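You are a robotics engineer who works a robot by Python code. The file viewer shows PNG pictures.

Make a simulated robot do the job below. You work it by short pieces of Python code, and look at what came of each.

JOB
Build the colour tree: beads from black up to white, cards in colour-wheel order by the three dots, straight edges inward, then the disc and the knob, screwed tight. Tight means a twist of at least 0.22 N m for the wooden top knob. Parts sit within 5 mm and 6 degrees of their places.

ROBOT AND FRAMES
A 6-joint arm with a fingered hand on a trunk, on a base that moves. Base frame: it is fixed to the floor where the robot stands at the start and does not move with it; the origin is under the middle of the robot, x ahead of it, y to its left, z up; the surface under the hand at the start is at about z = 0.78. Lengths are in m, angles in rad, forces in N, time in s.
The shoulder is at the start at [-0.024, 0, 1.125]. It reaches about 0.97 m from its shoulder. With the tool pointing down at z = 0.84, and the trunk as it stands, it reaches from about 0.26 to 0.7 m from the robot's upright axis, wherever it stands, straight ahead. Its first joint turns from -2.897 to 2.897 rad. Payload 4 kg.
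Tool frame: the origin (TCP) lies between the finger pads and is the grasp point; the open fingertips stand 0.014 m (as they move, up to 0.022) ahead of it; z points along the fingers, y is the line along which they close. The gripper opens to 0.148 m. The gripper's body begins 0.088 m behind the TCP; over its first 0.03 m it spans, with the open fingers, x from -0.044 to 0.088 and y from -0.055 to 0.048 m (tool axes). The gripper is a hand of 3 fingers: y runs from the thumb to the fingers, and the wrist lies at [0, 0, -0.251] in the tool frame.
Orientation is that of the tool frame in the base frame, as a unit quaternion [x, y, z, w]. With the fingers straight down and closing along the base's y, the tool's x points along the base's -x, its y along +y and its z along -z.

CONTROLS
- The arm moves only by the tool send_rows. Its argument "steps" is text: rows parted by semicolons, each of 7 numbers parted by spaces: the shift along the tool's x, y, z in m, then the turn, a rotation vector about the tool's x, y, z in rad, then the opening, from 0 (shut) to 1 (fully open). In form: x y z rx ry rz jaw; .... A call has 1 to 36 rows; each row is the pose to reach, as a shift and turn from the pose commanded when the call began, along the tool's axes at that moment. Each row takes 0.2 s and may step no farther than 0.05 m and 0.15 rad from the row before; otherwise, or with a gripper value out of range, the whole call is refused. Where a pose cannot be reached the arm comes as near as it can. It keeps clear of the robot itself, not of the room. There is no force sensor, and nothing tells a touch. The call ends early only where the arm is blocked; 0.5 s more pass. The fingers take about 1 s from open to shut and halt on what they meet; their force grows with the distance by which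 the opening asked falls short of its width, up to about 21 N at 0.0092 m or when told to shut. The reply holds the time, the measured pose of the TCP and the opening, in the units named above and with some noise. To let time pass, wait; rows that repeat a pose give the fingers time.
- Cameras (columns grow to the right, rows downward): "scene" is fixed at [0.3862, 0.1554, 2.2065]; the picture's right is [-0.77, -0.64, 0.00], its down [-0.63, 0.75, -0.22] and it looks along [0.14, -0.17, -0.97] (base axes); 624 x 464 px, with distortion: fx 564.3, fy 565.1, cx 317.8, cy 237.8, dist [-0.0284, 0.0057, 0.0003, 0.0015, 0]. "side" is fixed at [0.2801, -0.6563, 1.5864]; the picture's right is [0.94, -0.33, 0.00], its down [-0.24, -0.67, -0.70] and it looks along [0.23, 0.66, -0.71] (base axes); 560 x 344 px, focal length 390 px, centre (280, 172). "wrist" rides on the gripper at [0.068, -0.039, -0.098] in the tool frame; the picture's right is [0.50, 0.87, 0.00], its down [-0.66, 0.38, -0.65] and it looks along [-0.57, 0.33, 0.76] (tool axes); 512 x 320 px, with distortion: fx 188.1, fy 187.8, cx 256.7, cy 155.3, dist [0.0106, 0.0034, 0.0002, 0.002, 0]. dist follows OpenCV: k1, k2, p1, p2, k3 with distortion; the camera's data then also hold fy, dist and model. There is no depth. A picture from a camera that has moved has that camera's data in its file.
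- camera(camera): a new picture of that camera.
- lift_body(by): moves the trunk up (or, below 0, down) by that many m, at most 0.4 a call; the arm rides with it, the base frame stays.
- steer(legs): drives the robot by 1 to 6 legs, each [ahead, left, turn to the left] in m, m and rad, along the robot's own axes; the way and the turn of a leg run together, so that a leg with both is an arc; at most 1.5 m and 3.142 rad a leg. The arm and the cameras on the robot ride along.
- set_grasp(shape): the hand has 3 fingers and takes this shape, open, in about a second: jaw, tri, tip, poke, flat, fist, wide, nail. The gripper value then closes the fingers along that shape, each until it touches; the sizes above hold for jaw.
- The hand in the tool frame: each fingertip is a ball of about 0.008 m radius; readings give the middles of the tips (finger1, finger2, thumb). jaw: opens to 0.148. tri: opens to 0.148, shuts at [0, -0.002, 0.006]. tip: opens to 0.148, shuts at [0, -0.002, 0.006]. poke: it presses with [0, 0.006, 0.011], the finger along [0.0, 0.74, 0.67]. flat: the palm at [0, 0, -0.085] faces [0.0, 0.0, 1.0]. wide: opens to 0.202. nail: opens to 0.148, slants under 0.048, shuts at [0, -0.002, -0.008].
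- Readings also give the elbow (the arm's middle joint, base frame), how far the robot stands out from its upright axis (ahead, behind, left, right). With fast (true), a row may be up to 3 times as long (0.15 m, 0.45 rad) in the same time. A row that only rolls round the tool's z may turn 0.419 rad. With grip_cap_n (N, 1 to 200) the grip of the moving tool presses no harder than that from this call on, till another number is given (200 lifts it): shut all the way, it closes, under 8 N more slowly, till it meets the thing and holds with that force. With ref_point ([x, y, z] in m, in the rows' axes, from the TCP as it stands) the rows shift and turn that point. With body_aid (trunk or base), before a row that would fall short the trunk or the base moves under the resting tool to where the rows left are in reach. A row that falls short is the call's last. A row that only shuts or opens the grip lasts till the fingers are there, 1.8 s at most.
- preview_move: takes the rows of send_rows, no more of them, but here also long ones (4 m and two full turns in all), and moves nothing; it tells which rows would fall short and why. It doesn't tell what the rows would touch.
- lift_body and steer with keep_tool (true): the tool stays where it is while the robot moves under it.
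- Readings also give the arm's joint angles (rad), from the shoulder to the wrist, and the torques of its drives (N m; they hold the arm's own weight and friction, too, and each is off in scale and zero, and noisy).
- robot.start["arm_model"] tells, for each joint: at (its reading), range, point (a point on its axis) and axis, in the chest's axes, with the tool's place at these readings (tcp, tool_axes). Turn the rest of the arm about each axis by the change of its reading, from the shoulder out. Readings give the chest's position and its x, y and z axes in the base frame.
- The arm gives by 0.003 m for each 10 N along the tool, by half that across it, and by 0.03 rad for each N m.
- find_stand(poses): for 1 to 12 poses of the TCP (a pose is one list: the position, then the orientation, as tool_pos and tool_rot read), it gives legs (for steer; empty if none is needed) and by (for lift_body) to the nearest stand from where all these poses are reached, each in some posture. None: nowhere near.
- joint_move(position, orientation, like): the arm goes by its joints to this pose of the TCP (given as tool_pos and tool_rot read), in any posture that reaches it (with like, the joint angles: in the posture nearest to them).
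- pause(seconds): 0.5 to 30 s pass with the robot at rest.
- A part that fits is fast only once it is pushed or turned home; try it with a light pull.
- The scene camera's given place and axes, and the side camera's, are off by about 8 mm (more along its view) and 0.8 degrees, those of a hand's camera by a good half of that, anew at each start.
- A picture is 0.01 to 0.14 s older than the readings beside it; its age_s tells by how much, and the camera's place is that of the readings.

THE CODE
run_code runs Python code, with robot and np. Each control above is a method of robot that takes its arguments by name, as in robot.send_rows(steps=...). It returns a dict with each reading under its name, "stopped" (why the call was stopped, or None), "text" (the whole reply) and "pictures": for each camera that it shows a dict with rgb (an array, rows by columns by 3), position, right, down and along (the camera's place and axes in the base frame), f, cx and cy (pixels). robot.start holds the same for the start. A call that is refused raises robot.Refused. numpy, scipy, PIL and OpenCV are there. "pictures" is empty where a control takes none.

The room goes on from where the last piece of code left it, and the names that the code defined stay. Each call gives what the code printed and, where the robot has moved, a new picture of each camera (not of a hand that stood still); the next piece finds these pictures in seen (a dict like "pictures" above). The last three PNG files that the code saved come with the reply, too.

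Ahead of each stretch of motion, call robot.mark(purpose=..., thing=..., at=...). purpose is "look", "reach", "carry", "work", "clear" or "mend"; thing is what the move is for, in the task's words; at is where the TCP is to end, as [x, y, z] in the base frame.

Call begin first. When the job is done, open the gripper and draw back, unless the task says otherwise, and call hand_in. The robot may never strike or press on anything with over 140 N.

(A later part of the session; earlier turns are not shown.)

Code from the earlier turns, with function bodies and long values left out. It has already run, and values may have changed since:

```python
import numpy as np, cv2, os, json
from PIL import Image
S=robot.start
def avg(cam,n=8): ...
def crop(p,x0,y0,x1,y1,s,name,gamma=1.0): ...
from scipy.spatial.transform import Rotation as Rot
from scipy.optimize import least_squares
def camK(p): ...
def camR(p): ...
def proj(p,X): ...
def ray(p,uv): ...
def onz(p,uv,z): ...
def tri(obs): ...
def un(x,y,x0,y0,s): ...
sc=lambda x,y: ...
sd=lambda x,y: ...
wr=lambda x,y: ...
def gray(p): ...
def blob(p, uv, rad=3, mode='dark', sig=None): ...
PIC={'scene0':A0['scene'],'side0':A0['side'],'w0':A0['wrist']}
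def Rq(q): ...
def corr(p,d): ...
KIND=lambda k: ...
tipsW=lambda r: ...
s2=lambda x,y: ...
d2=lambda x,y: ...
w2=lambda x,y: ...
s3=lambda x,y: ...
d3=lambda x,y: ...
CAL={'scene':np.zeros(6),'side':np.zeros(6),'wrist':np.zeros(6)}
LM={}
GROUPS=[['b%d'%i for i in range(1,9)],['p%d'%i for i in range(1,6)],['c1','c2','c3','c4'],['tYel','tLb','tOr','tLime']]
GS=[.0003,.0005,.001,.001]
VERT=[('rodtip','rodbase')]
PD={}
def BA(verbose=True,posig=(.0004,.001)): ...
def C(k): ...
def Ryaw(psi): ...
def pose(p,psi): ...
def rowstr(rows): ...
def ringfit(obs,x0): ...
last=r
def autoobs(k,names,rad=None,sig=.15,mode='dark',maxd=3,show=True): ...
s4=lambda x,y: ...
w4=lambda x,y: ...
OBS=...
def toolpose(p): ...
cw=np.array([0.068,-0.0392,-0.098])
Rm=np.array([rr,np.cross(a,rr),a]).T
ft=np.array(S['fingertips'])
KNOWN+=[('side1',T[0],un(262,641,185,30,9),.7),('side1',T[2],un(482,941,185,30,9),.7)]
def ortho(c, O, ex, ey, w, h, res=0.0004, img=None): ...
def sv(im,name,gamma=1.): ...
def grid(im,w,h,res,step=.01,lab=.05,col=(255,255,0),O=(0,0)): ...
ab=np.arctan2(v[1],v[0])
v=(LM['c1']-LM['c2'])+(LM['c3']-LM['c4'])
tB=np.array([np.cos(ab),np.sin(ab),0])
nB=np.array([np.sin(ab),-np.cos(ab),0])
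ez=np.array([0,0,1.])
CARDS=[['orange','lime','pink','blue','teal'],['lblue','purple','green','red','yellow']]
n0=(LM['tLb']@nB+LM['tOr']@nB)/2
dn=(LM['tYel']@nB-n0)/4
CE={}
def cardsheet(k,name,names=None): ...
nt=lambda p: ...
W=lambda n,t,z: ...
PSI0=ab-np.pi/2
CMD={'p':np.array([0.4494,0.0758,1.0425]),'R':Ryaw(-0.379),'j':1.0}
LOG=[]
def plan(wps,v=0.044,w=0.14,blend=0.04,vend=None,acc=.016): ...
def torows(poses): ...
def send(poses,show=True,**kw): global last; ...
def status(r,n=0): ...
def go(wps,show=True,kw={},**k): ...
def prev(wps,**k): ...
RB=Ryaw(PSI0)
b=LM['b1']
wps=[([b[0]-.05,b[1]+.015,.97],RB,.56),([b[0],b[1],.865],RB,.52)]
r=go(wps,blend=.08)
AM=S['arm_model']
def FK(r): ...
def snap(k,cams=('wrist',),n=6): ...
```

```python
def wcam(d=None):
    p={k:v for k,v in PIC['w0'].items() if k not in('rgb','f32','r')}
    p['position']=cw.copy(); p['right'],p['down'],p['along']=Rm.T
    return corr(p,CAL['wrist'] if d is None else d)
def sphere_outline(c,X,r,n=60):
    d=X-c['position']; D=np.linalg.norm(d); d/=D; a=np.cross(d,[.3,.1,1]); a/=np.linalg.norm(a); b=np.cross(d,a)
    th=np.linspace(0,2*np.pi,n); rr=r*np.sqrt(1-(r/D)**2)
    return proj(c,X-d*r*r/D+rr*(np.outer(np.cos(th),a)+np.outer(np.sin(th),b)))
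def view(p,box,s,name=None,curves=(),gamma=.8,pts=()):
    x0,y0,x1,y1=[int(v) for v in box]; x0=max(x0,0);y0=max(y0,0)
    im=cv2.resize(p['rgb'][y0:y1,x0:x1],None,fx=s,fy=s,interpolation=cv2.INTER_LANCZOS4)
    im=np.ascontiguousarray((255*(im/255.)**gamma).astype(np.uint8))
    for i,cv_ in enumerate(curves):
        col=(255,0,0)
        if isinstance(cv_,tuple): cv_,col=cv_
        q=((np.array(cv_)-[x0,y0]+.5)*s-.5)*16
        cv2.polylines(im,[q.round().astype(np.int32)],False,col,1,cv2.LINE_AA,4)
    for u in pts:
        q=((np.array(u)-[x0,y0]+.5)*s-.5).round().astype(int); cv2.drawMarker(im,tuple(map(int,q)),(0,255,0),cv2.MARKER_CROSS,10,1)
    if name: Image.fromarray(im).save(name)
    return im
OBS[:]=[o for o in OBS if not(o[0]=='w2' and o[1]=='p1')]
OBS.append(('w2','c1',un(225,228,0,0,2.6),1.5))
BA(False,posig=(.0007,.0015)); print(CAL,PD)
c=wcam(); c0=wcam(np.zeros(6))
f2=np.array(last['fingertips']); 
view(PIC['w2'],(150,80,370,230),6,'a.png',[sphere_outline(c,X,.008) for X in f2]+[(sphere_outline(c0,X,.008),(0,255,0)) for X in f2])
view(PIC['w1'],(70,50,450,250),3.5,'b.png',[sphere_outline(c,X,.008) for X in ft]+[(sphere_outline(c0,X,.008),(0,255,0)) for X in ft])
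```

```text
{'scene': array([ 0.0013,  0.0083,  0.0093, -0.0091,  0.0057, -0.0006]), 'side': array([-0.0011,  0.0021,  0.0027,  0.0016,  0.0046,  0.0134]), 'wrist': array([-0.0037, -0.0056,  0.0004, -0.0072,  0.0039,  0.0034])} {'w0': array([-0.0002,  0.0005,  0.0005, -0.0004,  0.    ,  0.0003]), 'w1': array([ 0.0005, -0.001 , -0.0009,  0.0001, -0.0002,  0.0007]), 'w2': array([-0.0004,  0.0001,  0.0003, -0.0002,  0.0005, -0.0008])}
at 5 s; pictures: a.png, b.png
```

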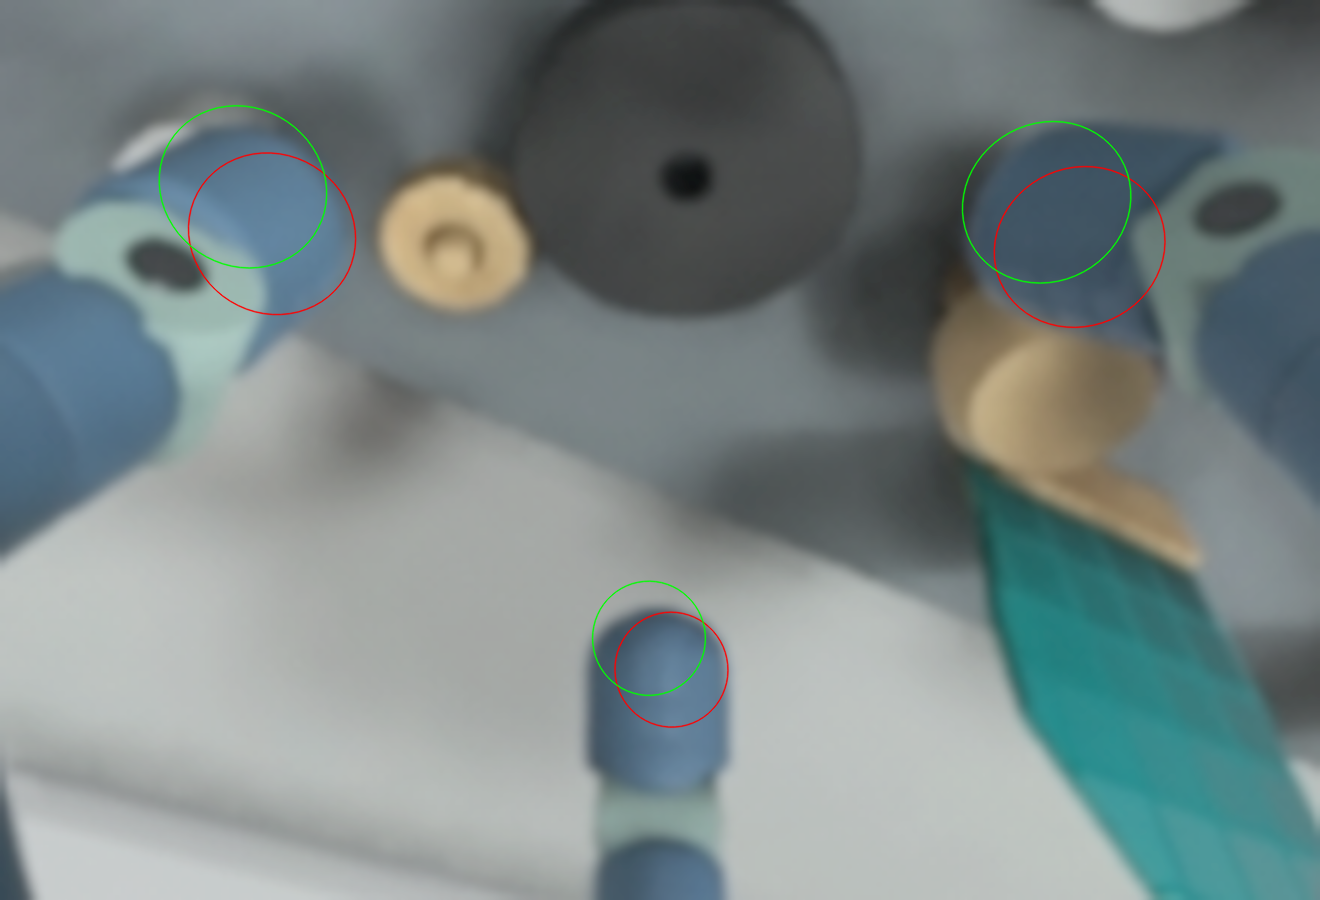

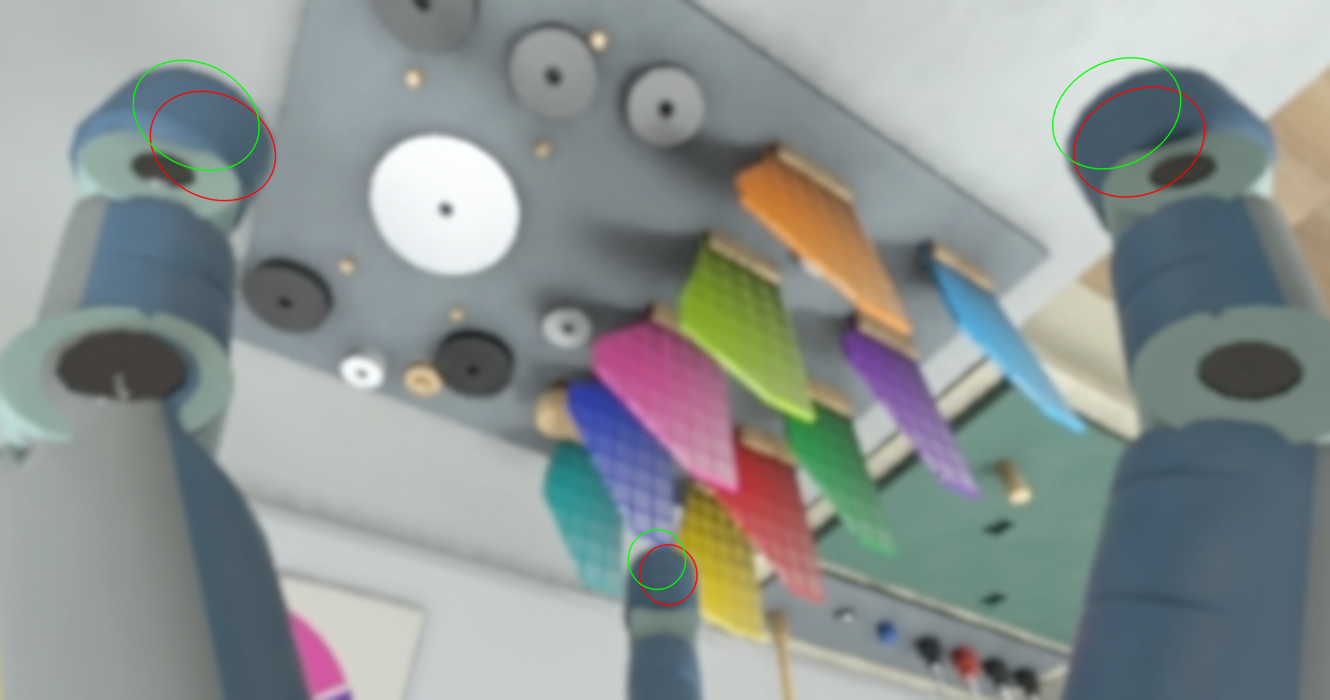

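```python
ua=lambda x,y:un(x,y,70,50,3.5); ub=lambda x,y:un(x,y,150,80,6)
SIL=[(ft[2],[ua(175,68),ua(215,76),ua(250,103),ua(268,140)]),(ft[0],[ua(1168,68),ua(1125,78),ua(1088,105),ua(1068,145)]),(ft[1],[ua(661,540),ua(628,578),ua(695,578)]),
     (f2[2],[ub(245,127),ub(290,140),ub(325,175),ub(345,230),ub(335,290)]),(f2[0],[ub(1085,122),ub(1035,135),ub(990,175),ub(970,230),ub(985,285),ub(1030,320)]),(f2[1],[ub(660,609),ub(615,622),ub(590,665),ub(705,622),ub(728,665)])]
SYM=[(ua(163,170),ua(1182,170)),(ua(122,365),ua(1250,370))]
mir=np.eye(3)-2*np.outer(Rm[:,0],Rm[:,0])
def toolres(d,rv):
    c=wcam(d); out=[]
    for X,us in SIL:
        v=ray(c,us); w=X-c['position']; dist=np.linalg.norm(np.cross(v,w),axis=1); out+=list((dist-rv)/.0008)
    for a,b in SYM:
        va=ray(c,a)[0]; vb=mir@ray(c,b)[0]; pb=mir@c['position']; nn=np.cross(va,vb)
    return np.array(out)
def f(x): return np.r_[toolres(x[:6],x[6]),x[:6]/(np.array([.006,.006,.01,.01,.01,.01])*.55),(x[6]-.01)/.0007]
res=least_squares(f,np.r_[CAL['wrist'],.01],x_scale=.001); print(res.x,np.sqrt(np.diag(np.linalg.inv(res.jac.T@res.jac))),res.fun.round(1))
cov=np.linalg.inv(res.jac.T@res.jac)[:6,:6]*2.0
WPRI=(res.x[:6].copy(),np.linalg.cholesky(np.linalg.inv(cov)).T)
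import inspect
def BA(verbose=True,posig=(.0007,.0015),only=None):
    names=sorted({o[1] for o in OBS})
    wk=sorted({o[0] for o in OBS if KIND(o[0])=='wrist'})
    for n in names:
        if n not in LM:
            o=[(C(k),u) for k,l,u,s in OBS if l==n]
            LM[n]=tri(o)[0] if len(o)>1 else onz(o[0][0],o[0][1],0.8)[0]
    x0=np.concatenate([CAL['scene'],CAL['side'],CAL['wrist']]+[PD.get(k,np.zeros(6)) for k in wk]+[LM[n] for n in names])
    ni={n:i for i,n in enumerate(names)}
    byp={}
    for k,l,u,s in OBS: byp.setdefault(k,[]).append((ni[l],u[0],u[1],s))
    byp={k:np.array(v) for k,v in byp.items()}
    lite={k:{a:b for a,b in PIC[k].items() if a in('position','right','down','along','f','fy','cx','cy','dist')} for k in set(byp)|{o[0] for o in KNOWN}}
    def cams(x):
        Cc={'scene':x[:6],'side':x[6:12],'wrist':x[12:18]}
        return {k:corr(lite[k],Cc[KIND(k)]+(x[18+6*wk.index(k):24+6*wk.index(k)] if k in wk else 0)) for k in lite}
    def f(x):
        L=x[18+6*len(wk):].reshape(-1,3); c=cams(x); r=[]
        for k,v in byp.items(): r.append(((proj(c[k],L[v[:,0].astype(int)])-v[:,1:3])/v[:,3:]).ravel())
        for k,X,u,s in KNOWN: r.append((proj(c[k],X)[0]-u)/s)
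        pr=np.array([.006,.006,.01,.01,.01,.01])
        r+= [x[:6]/pr,x[6:12]/pr,WPRI[1]@(x[12:18]-WPRI[0])]
        r.append((x[18:18+6*len(wk)].reshape(-1,6)/np.repeat(posig,3)).ravel())
        for g,s in zip(GROUPS,GS):
            z=np.array([L[ni[n],2] for n in g if n in ni]); 
            if len(z): r.append((z-z.mean())/s)
        for a,b in VERT: r.append((L[ni[a],:2]-L[ni[b],:2])/.0002)
        return np.concatenate(r)
    res=least_squares(f,x0,x_scale=.001,loss='soft_l1',f_scale=2.,max_nfev=15)
    x=res.x; CAL['scene'],CAL['side'],CAL['wrist']=x[:6].copy(),x[6:12].copy(),x[12:18].copy()
    for i,k in enumerate(wk): PD[k]=x[18+6*i:24+6*i].copy()
    L=x[18+6*len(wk):].reshape(-1,3)
    cov=np.linalg.pinv(res.jac.T@res.jac); sd_=np.sqrt(np.diag(cov))
    for n in names: LM[n]=L[ni[n]].copy()
    if verbose:
        print('rms',np.sqrt(np.mean(res.fun**2)))
        for i,k in enumerate(CAL): print(k,CAL[k],'+-',sd_[6*i:6*i+6])
        print({k:(PD[k]*1000).round(1).tolist() for k in wk})
        sl=sd_[18+6*len(wk):].reshape(-1,3)
        for n in names:
            if only is None or n in only: print(n,LM[n],'+-',sl[ni[n]])
        c=cams(x)
        for k,l,u,s in OBS:
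            e=proj(c[k],LM[l])[0]-u
            if np.abs(e).max()>2.5*s: print('  out',k,l,e)
BA(only=['b1','b2','b7','b6','rodtip','rodbase','c1','p2'])
def circ(c,X,r,nrm=ez,n=90):
    nrm=np.array(nrm,float)/np.linalg.norm(nrm); a=np.cross([0,1,0],nrm); a/=np.linalg.norm(a); b=np.cross(nrm,a)
    th=np.linspace(0,2*np.pi,n); return proj(c,np.array(X)+r*(np.outer(np.cos(th),a)+np.outer(np.sin(th),b)))
c=C('w2')
RAD={'b%d'%i:.028-.002*(i-1) for i in range(1,9)}
cv_=[]
for k in('b1','b2','b7'):
    cv_+=[circ(c,LM[k],RAD[k]),circ(c,LM[k],.004),(circ(c,LM[k]-[0,0,.014],RAD[k]),(0,255,0))]
view(PIC['w2'],(70,0,390,140),4.5,'a.png',cv_,.6)
c=C('side0');cv_=[]
for k in RAD:
    cv_+=[circ(c,LM[k],RAD[k]),(circ(c,LM[k]-[0,0,.014],RAD[k]),(0,255,0))]
view(PIC['side0'],(235,135,375,240),9,'b.png',cv_,.7)
```

```text
[-0.0015 -0.0042  0.0035  0.0001 -0.0005 -0.      0.0094] [0.0007 0.0007 0.0007 0.0045 0.0049 0.0032 0.0002] [-0.2  0.1  0.2  0.4 -0.7 -1.2 -1.2 -0.5  0.8 -0.1 -0.6 -0.5 -0.5 -0.7 -0.2  1.2  1.9  1.6  0.9  0.4 -0.2 -0.8 -1.  -0.2  0.4 -0.2  0.  -0.5 -1.3
  0.6  0.  -0.1 -0.  -0.8]
rms 0.5806429778516743
scene [ 0.0043  0.0066  0.008  -0.0108  0.0021 -0.0005] +- [0.0046 0.0045 0.0033 0.0033 0.0033 0.0027]
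side [-0.0016  0.0019  0.0033  0.0016  0.0056  0.0126] +- [0.0027 0.0023 0.0024 0.0024 0.0028 0.0021]
wrist [-0.0022 -0.0053  0.0028 -0.0075  0.0039  0.003 ] +- [0.0005 0.0006 0.0009 0.0026 0.0024 0.0025]
{'w0': [-0.5, 0.4, 0.3, -0.3, -0.4, 0.2], 'w1': [0.7, -1.3, -1.4, 0.3, -0.1, 0.7], 'w2': [-0.4, -0.0, 0.2, -0.1, 0.5, -0.7]}
b1 [ 0.6777 -0.0155  0.7986] +- [0.001  0.0008 0.0012]
b2 [ 0.6368 -0.129   0.7987] +- [0.0009 0.0008 0.0012]
b6 [0.5559 0.1952 0.7987] +- [0.001  0.001  0.0012]
b7 [0.6325 0.0466 0.7985] +- [0.0009 0.0008 0.0012]
c1 [ 0.6824 -0.1805  0.7836] +- [0.0015 0.0014 0.0018]
p2 [ 0.6368 -0.0259  0.7915] +- [0.0011 0.0009 0.0014]
rodbase [ 0.2956 -0.1735  0.8049] +- [0.0009 0.0011 0.0029]
rodtip [ 0.2956 -0.1735  0.9317] +- [0.0009 0.0011 0.002 ]
  out w1 b7 [-0.3191  0.3877]
at 5 s; pictures: a.png, b.png
```

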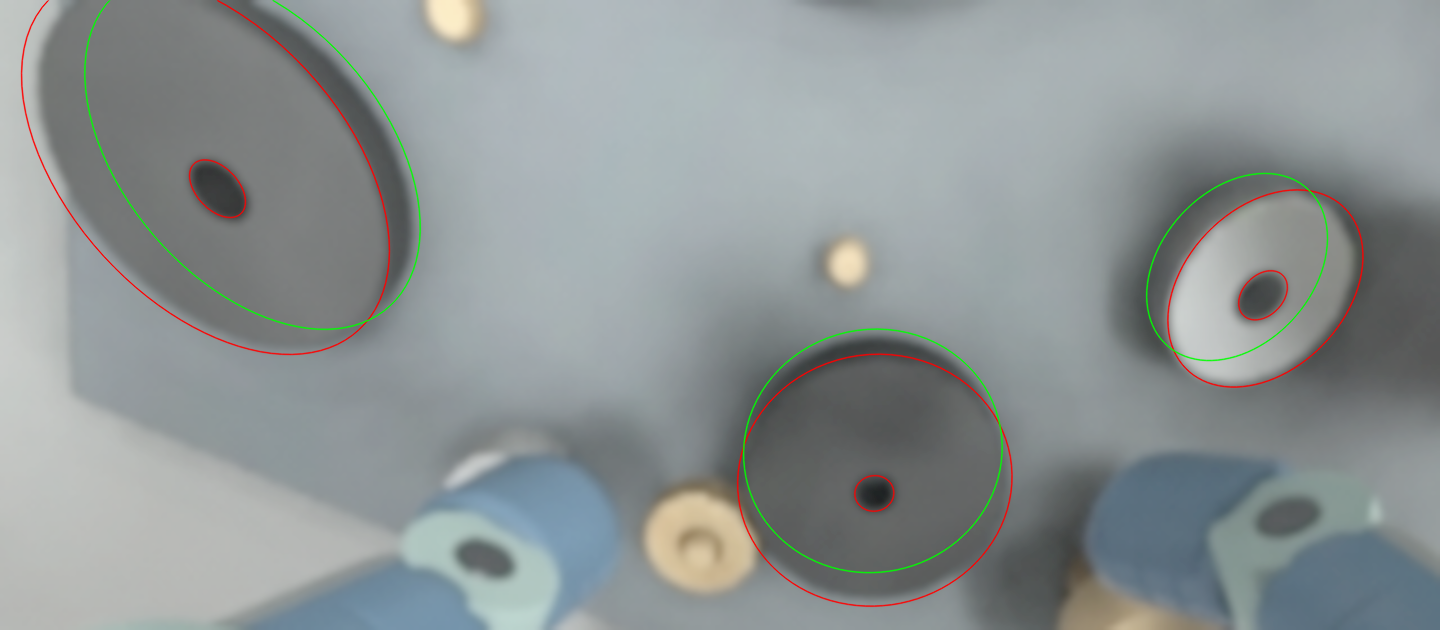

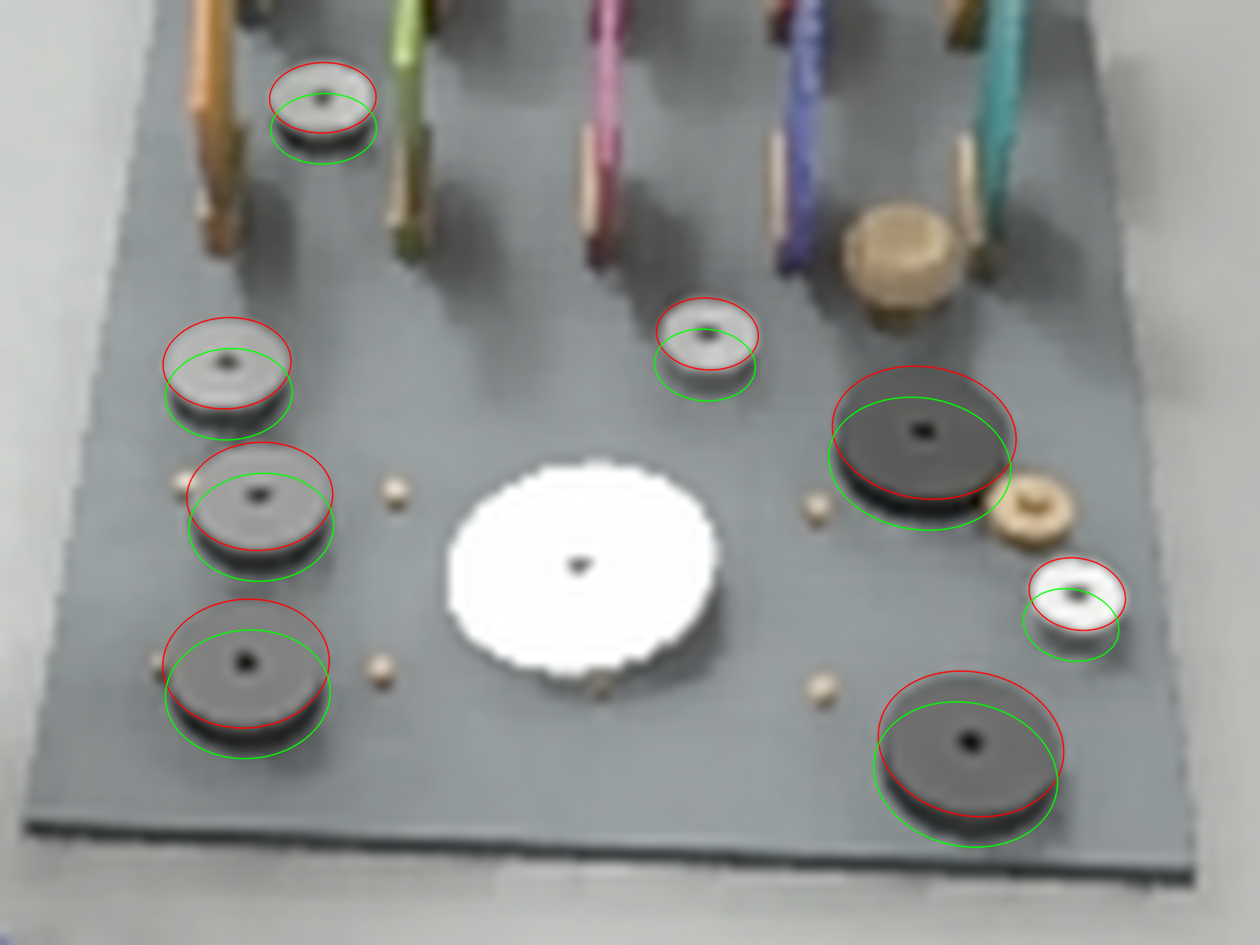

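```python
from scipy.ndimage import map_coordinates, gaussian_filter
def samp(im,uv): return map_coordinates(im,[uv[:,1],uv[:,0]],order=3,mode='nearest')
c=C('w2'); g=gray(PIC['w2'])
ims=[]
for k in('b1','b2','b7'):
    row=[]
    for dz in(0.003,0.011):
        w=h=(-.035,.035); im=grid(ortho(c,LM[k]-[0,0,dz],[1,0,0],[0,1,0],w,h,.00015),w,h,.00015,.005,.01)
        row.append(im)
    ims.append(np.vstack(row))
sv(np.hstack(ims),'a.png',.7)
```

```text
at 5 s; pictures: a.png
```

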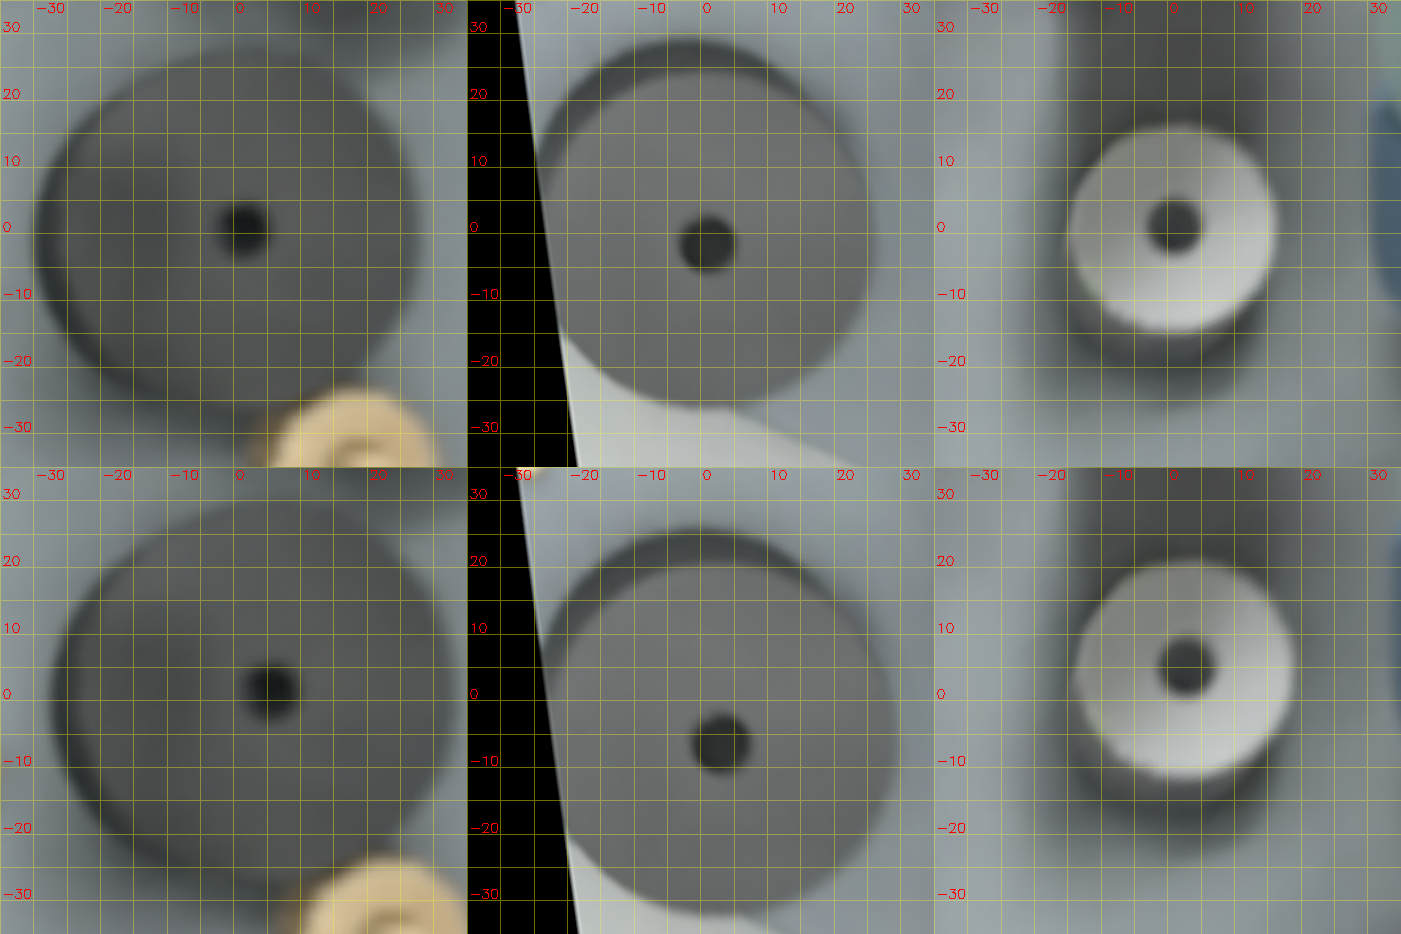

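```python
def toolest(k):
    c=C(k); m=wcam(); R=camR(c)@camR(m).T; return c['position']-R@m['position'],R
RAD=dict(zip(['b%d'%i for i in range(1,9)],np.linspace(.027,.0135,8)))
p,R=toolest('w2'); off=p-CMD['p']; print(off)
tgt=LM['b1']-off; tgt[2]=0.7997
robot.mark(purpose='reach',thing='black bead',at=list(tgt))
ps=plan([(tgt+[0,0,.03],None,.49),(tgt,None,.48,.015)],blend=.02)
ps+=[(tgt,CMD['R'],0.048/.148)]
r=send(ps)
snap(3,('wrist','side'))
crop(PIC['w3'],130,70,390,250,5,'a.png',.6)
crop(PIC['side3'],305,135,375,215,12,'b.png',.7)
```

```text
[-0.002  -0.0009  0.0001]
t=7.6 rows=5 cmd [ 0.6797 -0.0146  0.7997] read-cmd [-0.1  0.6  2. ] rot [-2.  2. -4.]
   grip 0.0518 tips [[0.0263, 0.0161, 0.0038], [-0.0248, 0.0142, 0.0044], [0.0007, -0.0322, 0.0052]] tq [-0.65, -18.39, 0.66, -4.93, 0.1, -0.41, 0.01] q [0.026, 0.937, 0.0, 1.292, 0.0, 0.78, -1.56] trunk [-0.275, 0.042]
cam-cmd [-1.4  0.6  2.2] [-4.   2.3 -3. ]  read-cmd [-0.1  0.6  2. ] [-1.5  2.4 -3.5]  fk-cmd [-1.7 -0.1  2.4] [-3.3  0.9 -4.9]
at 8 s; pictures: scene, wrist, side, a.png, b.png
```

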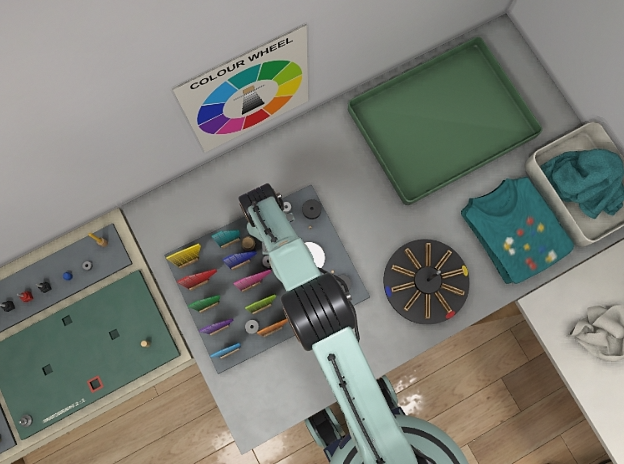

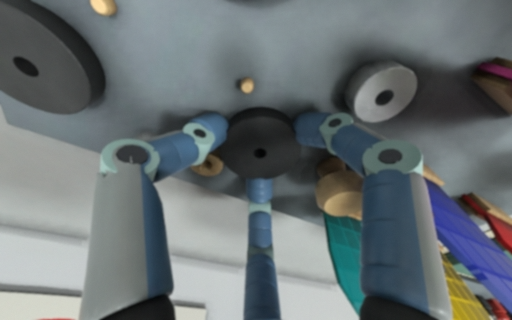

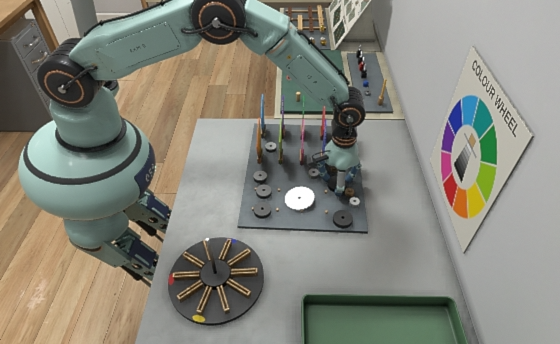

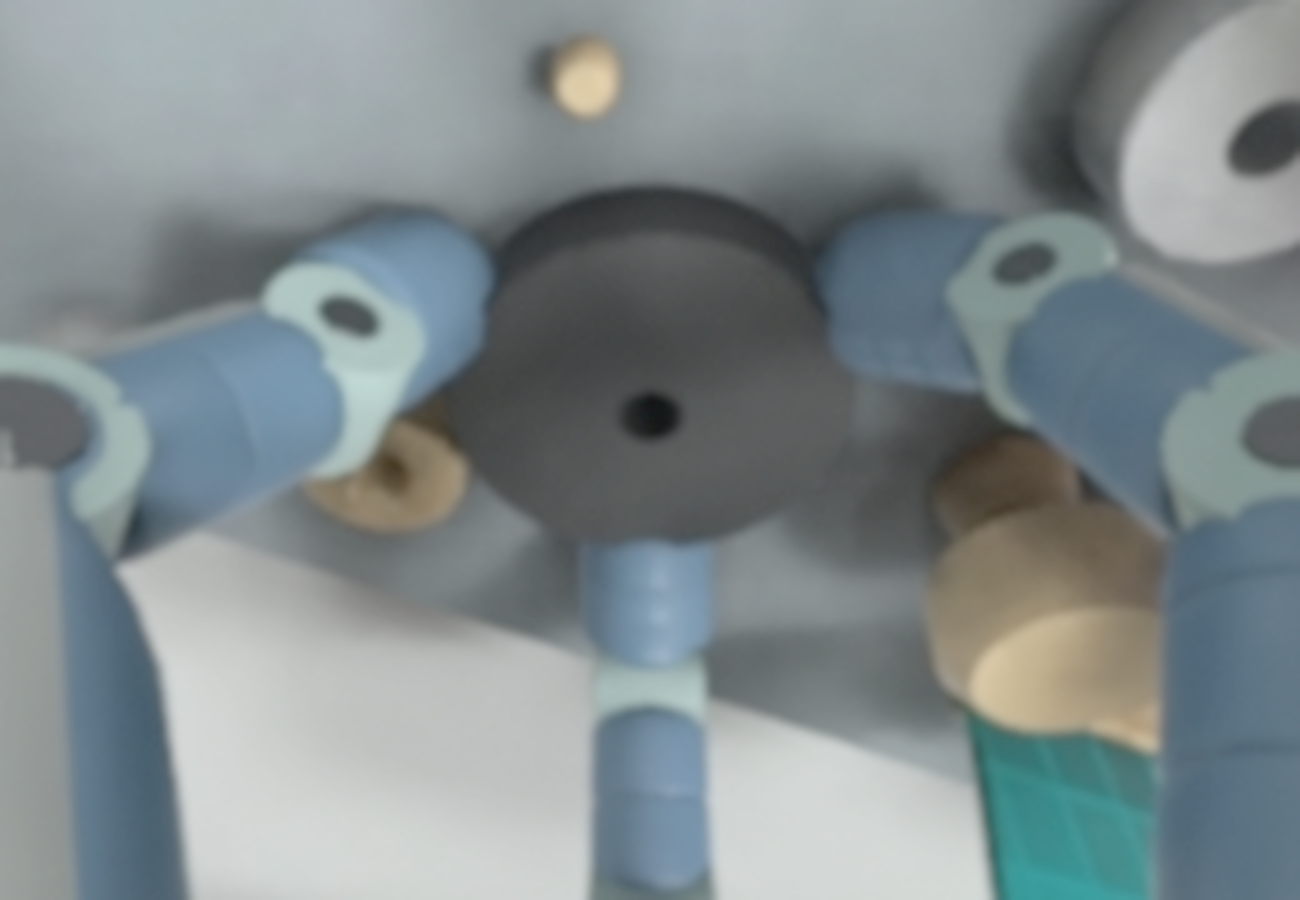

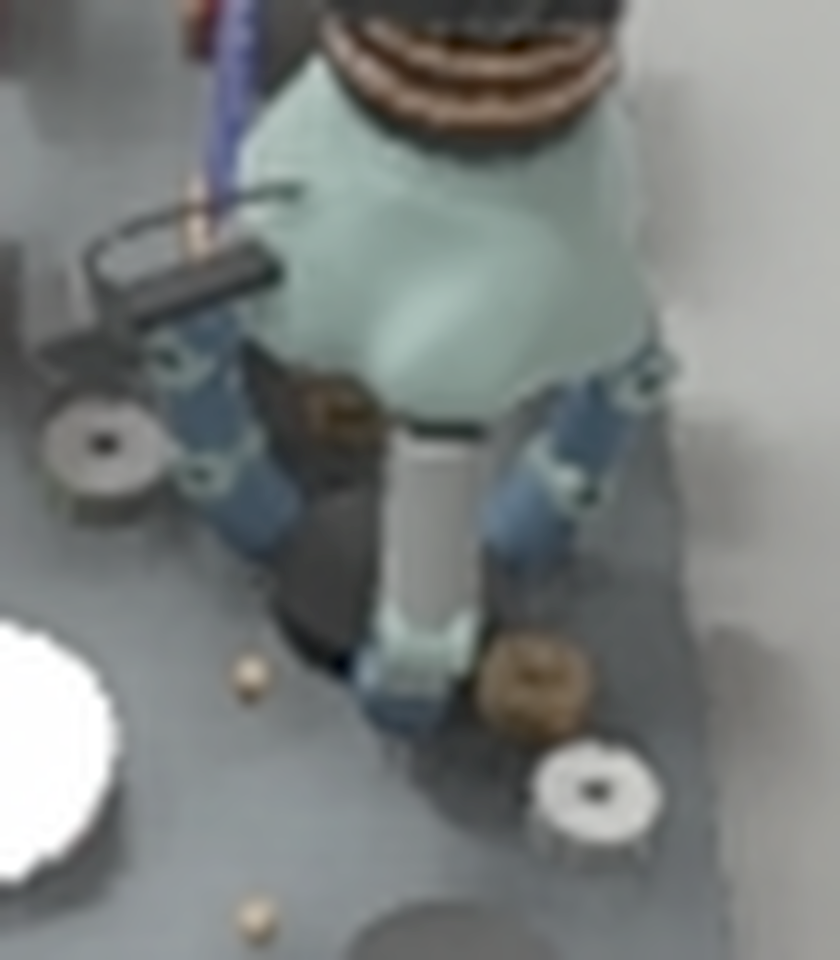

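```python
def fitcirc(c,img,X0,r,sign,nrm=ez,fit_r=False,arc=None,band=.0015,it=3,free_z=False):
    """fit a horizontal circle to the image edge; sign=+1: brighter outside"""
    X=np.array(X0,float); nrm=np.array(nrm,float)/np.linalg.norm(nrm); a=np.cross([0,1,0],nrm); a/=np.linalg.norm(a); b=np.cross(nrm,a)
    th=np.linspace(0,2*np.pi,48,endpoint=False) if arc is None else np.array(arc)
    D=np.outer(np.cos(th),a)+np.outer(np.sin(th),b); ds=np.linspace(-band,band,31)
    for i in range(it):
        Pp=X+(r+ds[None,:,None])*D[:,None,:]
        v=samp(img,proj(c,Pp.reshape(-1,3))).reshape(len(th),-1); gr=np.gradient(v,axis=1)*sign if sign else np.abs(np.gradient(v,axis=1))
        gr=np.clip(gr-.4*gr.max(1,keepdims=True),0,None); e=(gr*ds).sum(1)/(gr.sum(1)+1e-9)
        A=np.c_[np.cos(th),np.sin(th),np.ones(len(th))] if fit_r else np.c_[np.cos(th),np.sin(th)]
        q=least_squares(lambda q:A@q-e,np.zeros(A.shape[1]),loss='soft_l1',f_scale=.0002,x_scale=.001).x
        X=X+q[0]*a+q[1]*b
        if fit_r: r+=q[2]
    return X,r,np.std(A@q-e)
for k in('w2','w3'):
    c=C(k); g=gray(PIC[k])
    for n in('b1','b2','b7'):
        u=blob(PIC[k],proj(c,LM[n])[0],8); X0=onz(c,u,LM[n][2])[0]
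        X,rr,e=fitcirc(c,g,X0,.004,1,fit_r=True); print(k,n,((X-LM[n])*1000).round(2),rr,e,proj(c,X)[0]-u)
        if not(k=='w3' and n=='b1'):
            OBS[:]=[o for o in OBS if not(o[0]==k and o[1]==n)]; OBS.append((k,n,proj(c,X)[0],.25))
autoobs('w3',['p2'],rad=9,maxd=8,sig=1.5,mode='tan')
BA(only=['b1','b2','b7','b6','rodtip','rodbase','c1','p2'])
m=wcam(); f3=np.array(last['fingertips'])
view(PIC['w3'],(170,80,360,230),7,'a.png',[sphere_outline(m,X,.0094) for X in f3]+[(circ(C('w3'),LM['b1']-[0,0,.0025],.027),(0,255,0))],.6)
```

```text
w2 b1 [-0.01  0.14  0.  ] 0.003829582338059726 7.706280621116455e-05 [-0.1855  0.0272]
w2 b2 [0.28 0.18 0.  ] 0.004169220412188256 5.7150257278385655e-05 [0.2388 0.304 ]
w2 b7 [ 0.39 -0.42  0.  ] 0.004099907475545882 2.4066512129609946e-05 [-0.9461  0.3363]
w3 b1 [1.94 2.   0.  ] 0.004091209694845869 5.1013518143073905e-05 [-0.0982  0.6918]
w3 b2 [ 1.63 -0.65  0.  ] 0.004330158299328016 4.105718506359541e-05 [1.3259 1.2936]
w3 b7 [1.63 0.6  0.  ] 0.004273770692210433 5.4023517367986615e-05 [-0.2702  0.2797]
w3 p2 [247.6  86.3] [1.22 3.2 ] 
rms 0.5757091942489659
scene [ 0.0048  0.0065  0.0064 -0.0106  0.0015 -0.0004] +- [0.0046 0.0045 0.0029 0.0032 0.0033 0.0025]
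side [-0.0017  0.0021  0.0021  0.0018  0.0062  0.0123] +- [0.0027 0.0023 0.0021 0.0023 0.0027 0.002 ]
wrist [-0.0022 -0.0055  0.0028 -0.0087  0.004   0.0031] +- [0.0004 0.0006 0.0009 0.0024 0.0022 0.0024]
{'w0': [-0.6, 0.4, 0.3, -0.2, -0.6, 0.1], 'w1': [0.7, -1.2, -1.3, 0.3, 0.0, 0.7], 'w2': [-0.3, 0.5, -0.1, -0.3, 0.4, -0.5], 'w3': [-0.0, -0.9, 0.1, 0.3, 0.2, -0.1]}
b1 [ 0.6784 -0.0155  0.7985] +- [0.0009 0.0006 0.0011]
b2 [ 0.6375 -0.1291  0.7985] +- [0.0008 0.0007 0.0011]
b6 [0.5564 0.1955 0.7985] +- [0.0009 0.0009 0.0011]
b7 [0.6332 0.0467 0.7984] +- [0.0008 0.0006 0.0011]
c1 [ 0.6831 -0.1808  0.7836] +- [0.0014 0.0013 0.0018]
p2 [ 0.6375 -0.0257  0.7913] +- [0.0009 0.0007 0.0013]
rodbase [ 0.2958 -0.1737  0.8046] +- [0.0009 0.0011 0.0029]
rodtip [ 0.2958 -0.1737  0.9316] +- [0.0009 0.0011 0.002 ]
  out w1 b7 [-0.3195  0.3981]
at 8 s; pictures: a.png
```

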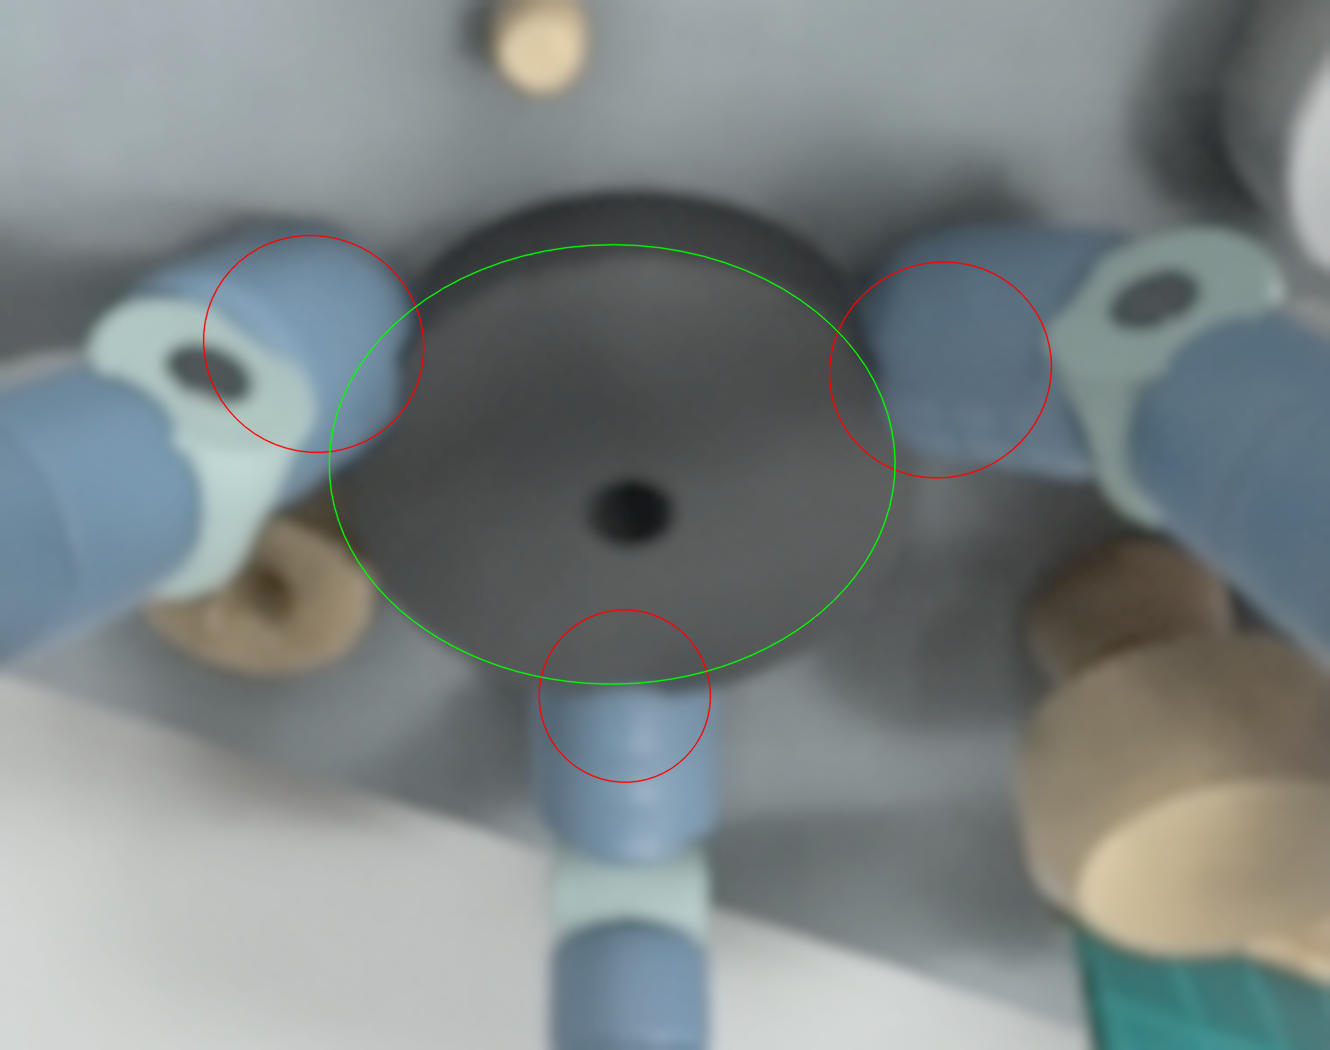

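```python
rod=LM['rodtip'].copy()
camdir=CMD['R']@np.array([np.cos(np.pi/6),-.5,0])
p0=CMD['p'].copy()
tgt=rod-camdir*.085+[0,0,.065]
wps=[(p0+[0,0,.07],None,None),(tgt+(p0-tgt)*[.35,.35,0],None,None),(tgt,None,None)]
prev(wps,blend=[.045,.1])
robot.mark(purpose='carry',thing='black bead',at=[rod[0],rod[1],.945])
r=go(wps,blend=[.045,.1])
snap(4,('wrist','side'))
crop(PIC['w4'],100,0,420,200,4.5,'a.png',.6)
```

```text
every row is in reach
t=10.5 rows=12 cmd [ 0.3803 -0.1642  0.9966] read-cmd [-0.4 -2.7  1.7] rot [-2. -2. -2.]
   grip 0.0511 tips [[0.0284, 0.0156, 0.005], [-0.0257, 0.0137, 0.0053], [0.0004, -0.0329, 0.0048]] tq [1.01, -15.09, 0.58, -6.19, -0.06, -0.14, 0.03] q [0.623, 0.325, 0.0, 1.859, 0.105, 0.85, -2.224] trunk [-0.275, 0.042]
cam-cmd [-1.  -1.1  1.5] [ 0.6 -1.6 -2.6]  read-cmd [-0.4 -2.7  1.7] [-2.4 -1.5 -1.6]  fk-cmd [-1.2 -2.7  1.2] [-1.  -2.6 -3.1]
at 11 s; pictures: scene, wrist, side, a.png
```

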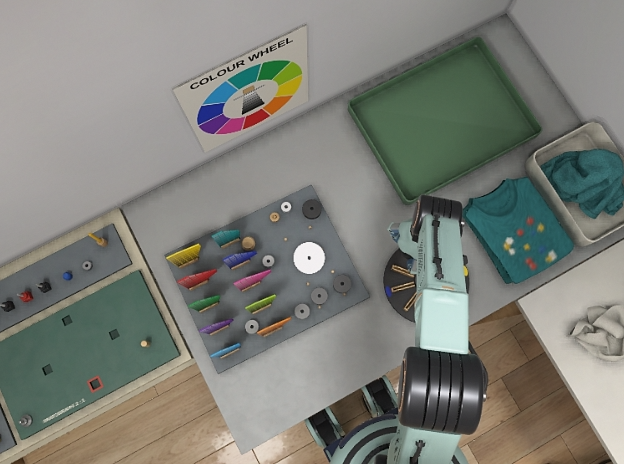

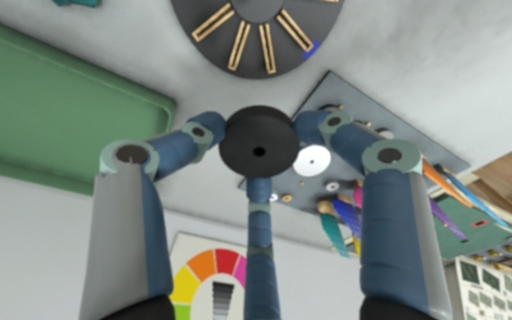

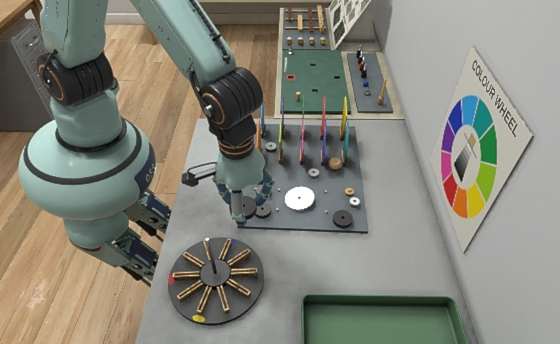

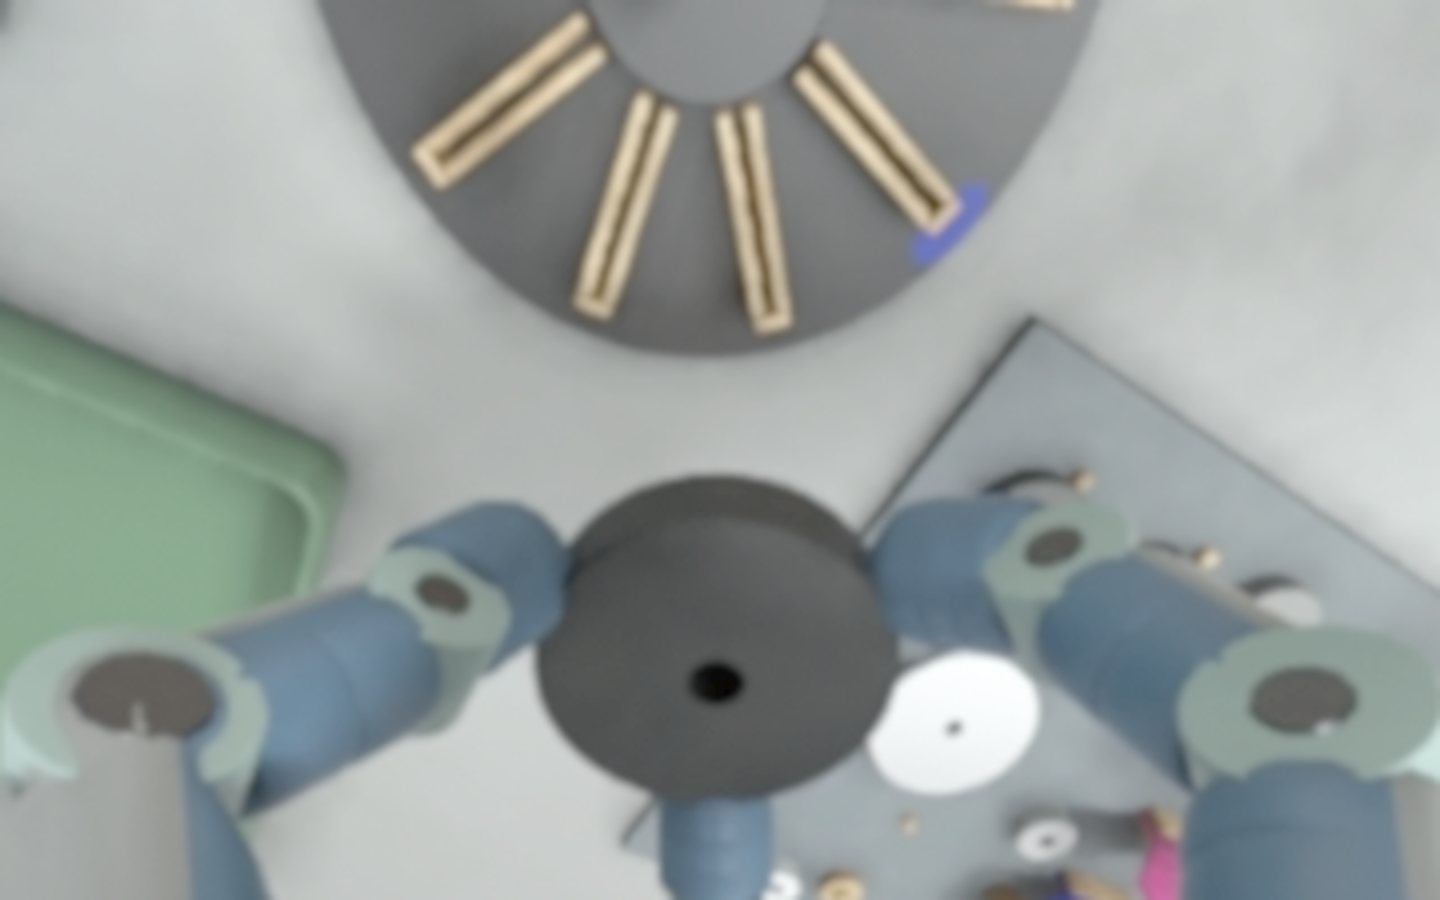

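```python
tgt=rod-camdir*.03+[0,0,.032]
r=go([(tgt,None,None)])
snap(5,('wrist','side'))
crop(PIC['w5'],130,0,390,190,5.5,'a.png',.6)
crop(PIC['side5'],165,180,275,330,8,'b.png',.7)
```

```text
t=11.8 rows=4 cmd [ 0.3256 -0.1704  0.9636] read-cmd [-1.7 -0.5 -1.1] rot [-2. -2. -2.]
   grip 0.0512 tips [[0.0284, 0.0156, 0.005], [-0.0257, 0.0137, 0.0053], [0.0004, -0.0329, 0.0048]] tq [1.12, -14.81, 0.74, -5.88, -0.08, -0.11, 0.05] q [0.726, 0.342, 0.0, 1.974, 0.133, 0.73, -2.36] trunk [-0.275, 0.042]
cam-cmd [-1.  -1.1 -0.2] [-0.6 -1.8 -3.1]  read-cmd [-1.7 -0.5 -1.1] [-2.4 -1.5 -1.6]  fk-cmd [-1.3 -1.  -1. ] [-0.  -0.7 -0. ]
at 12 s; pictures: scene, wrist, side, a.png, b.png
```

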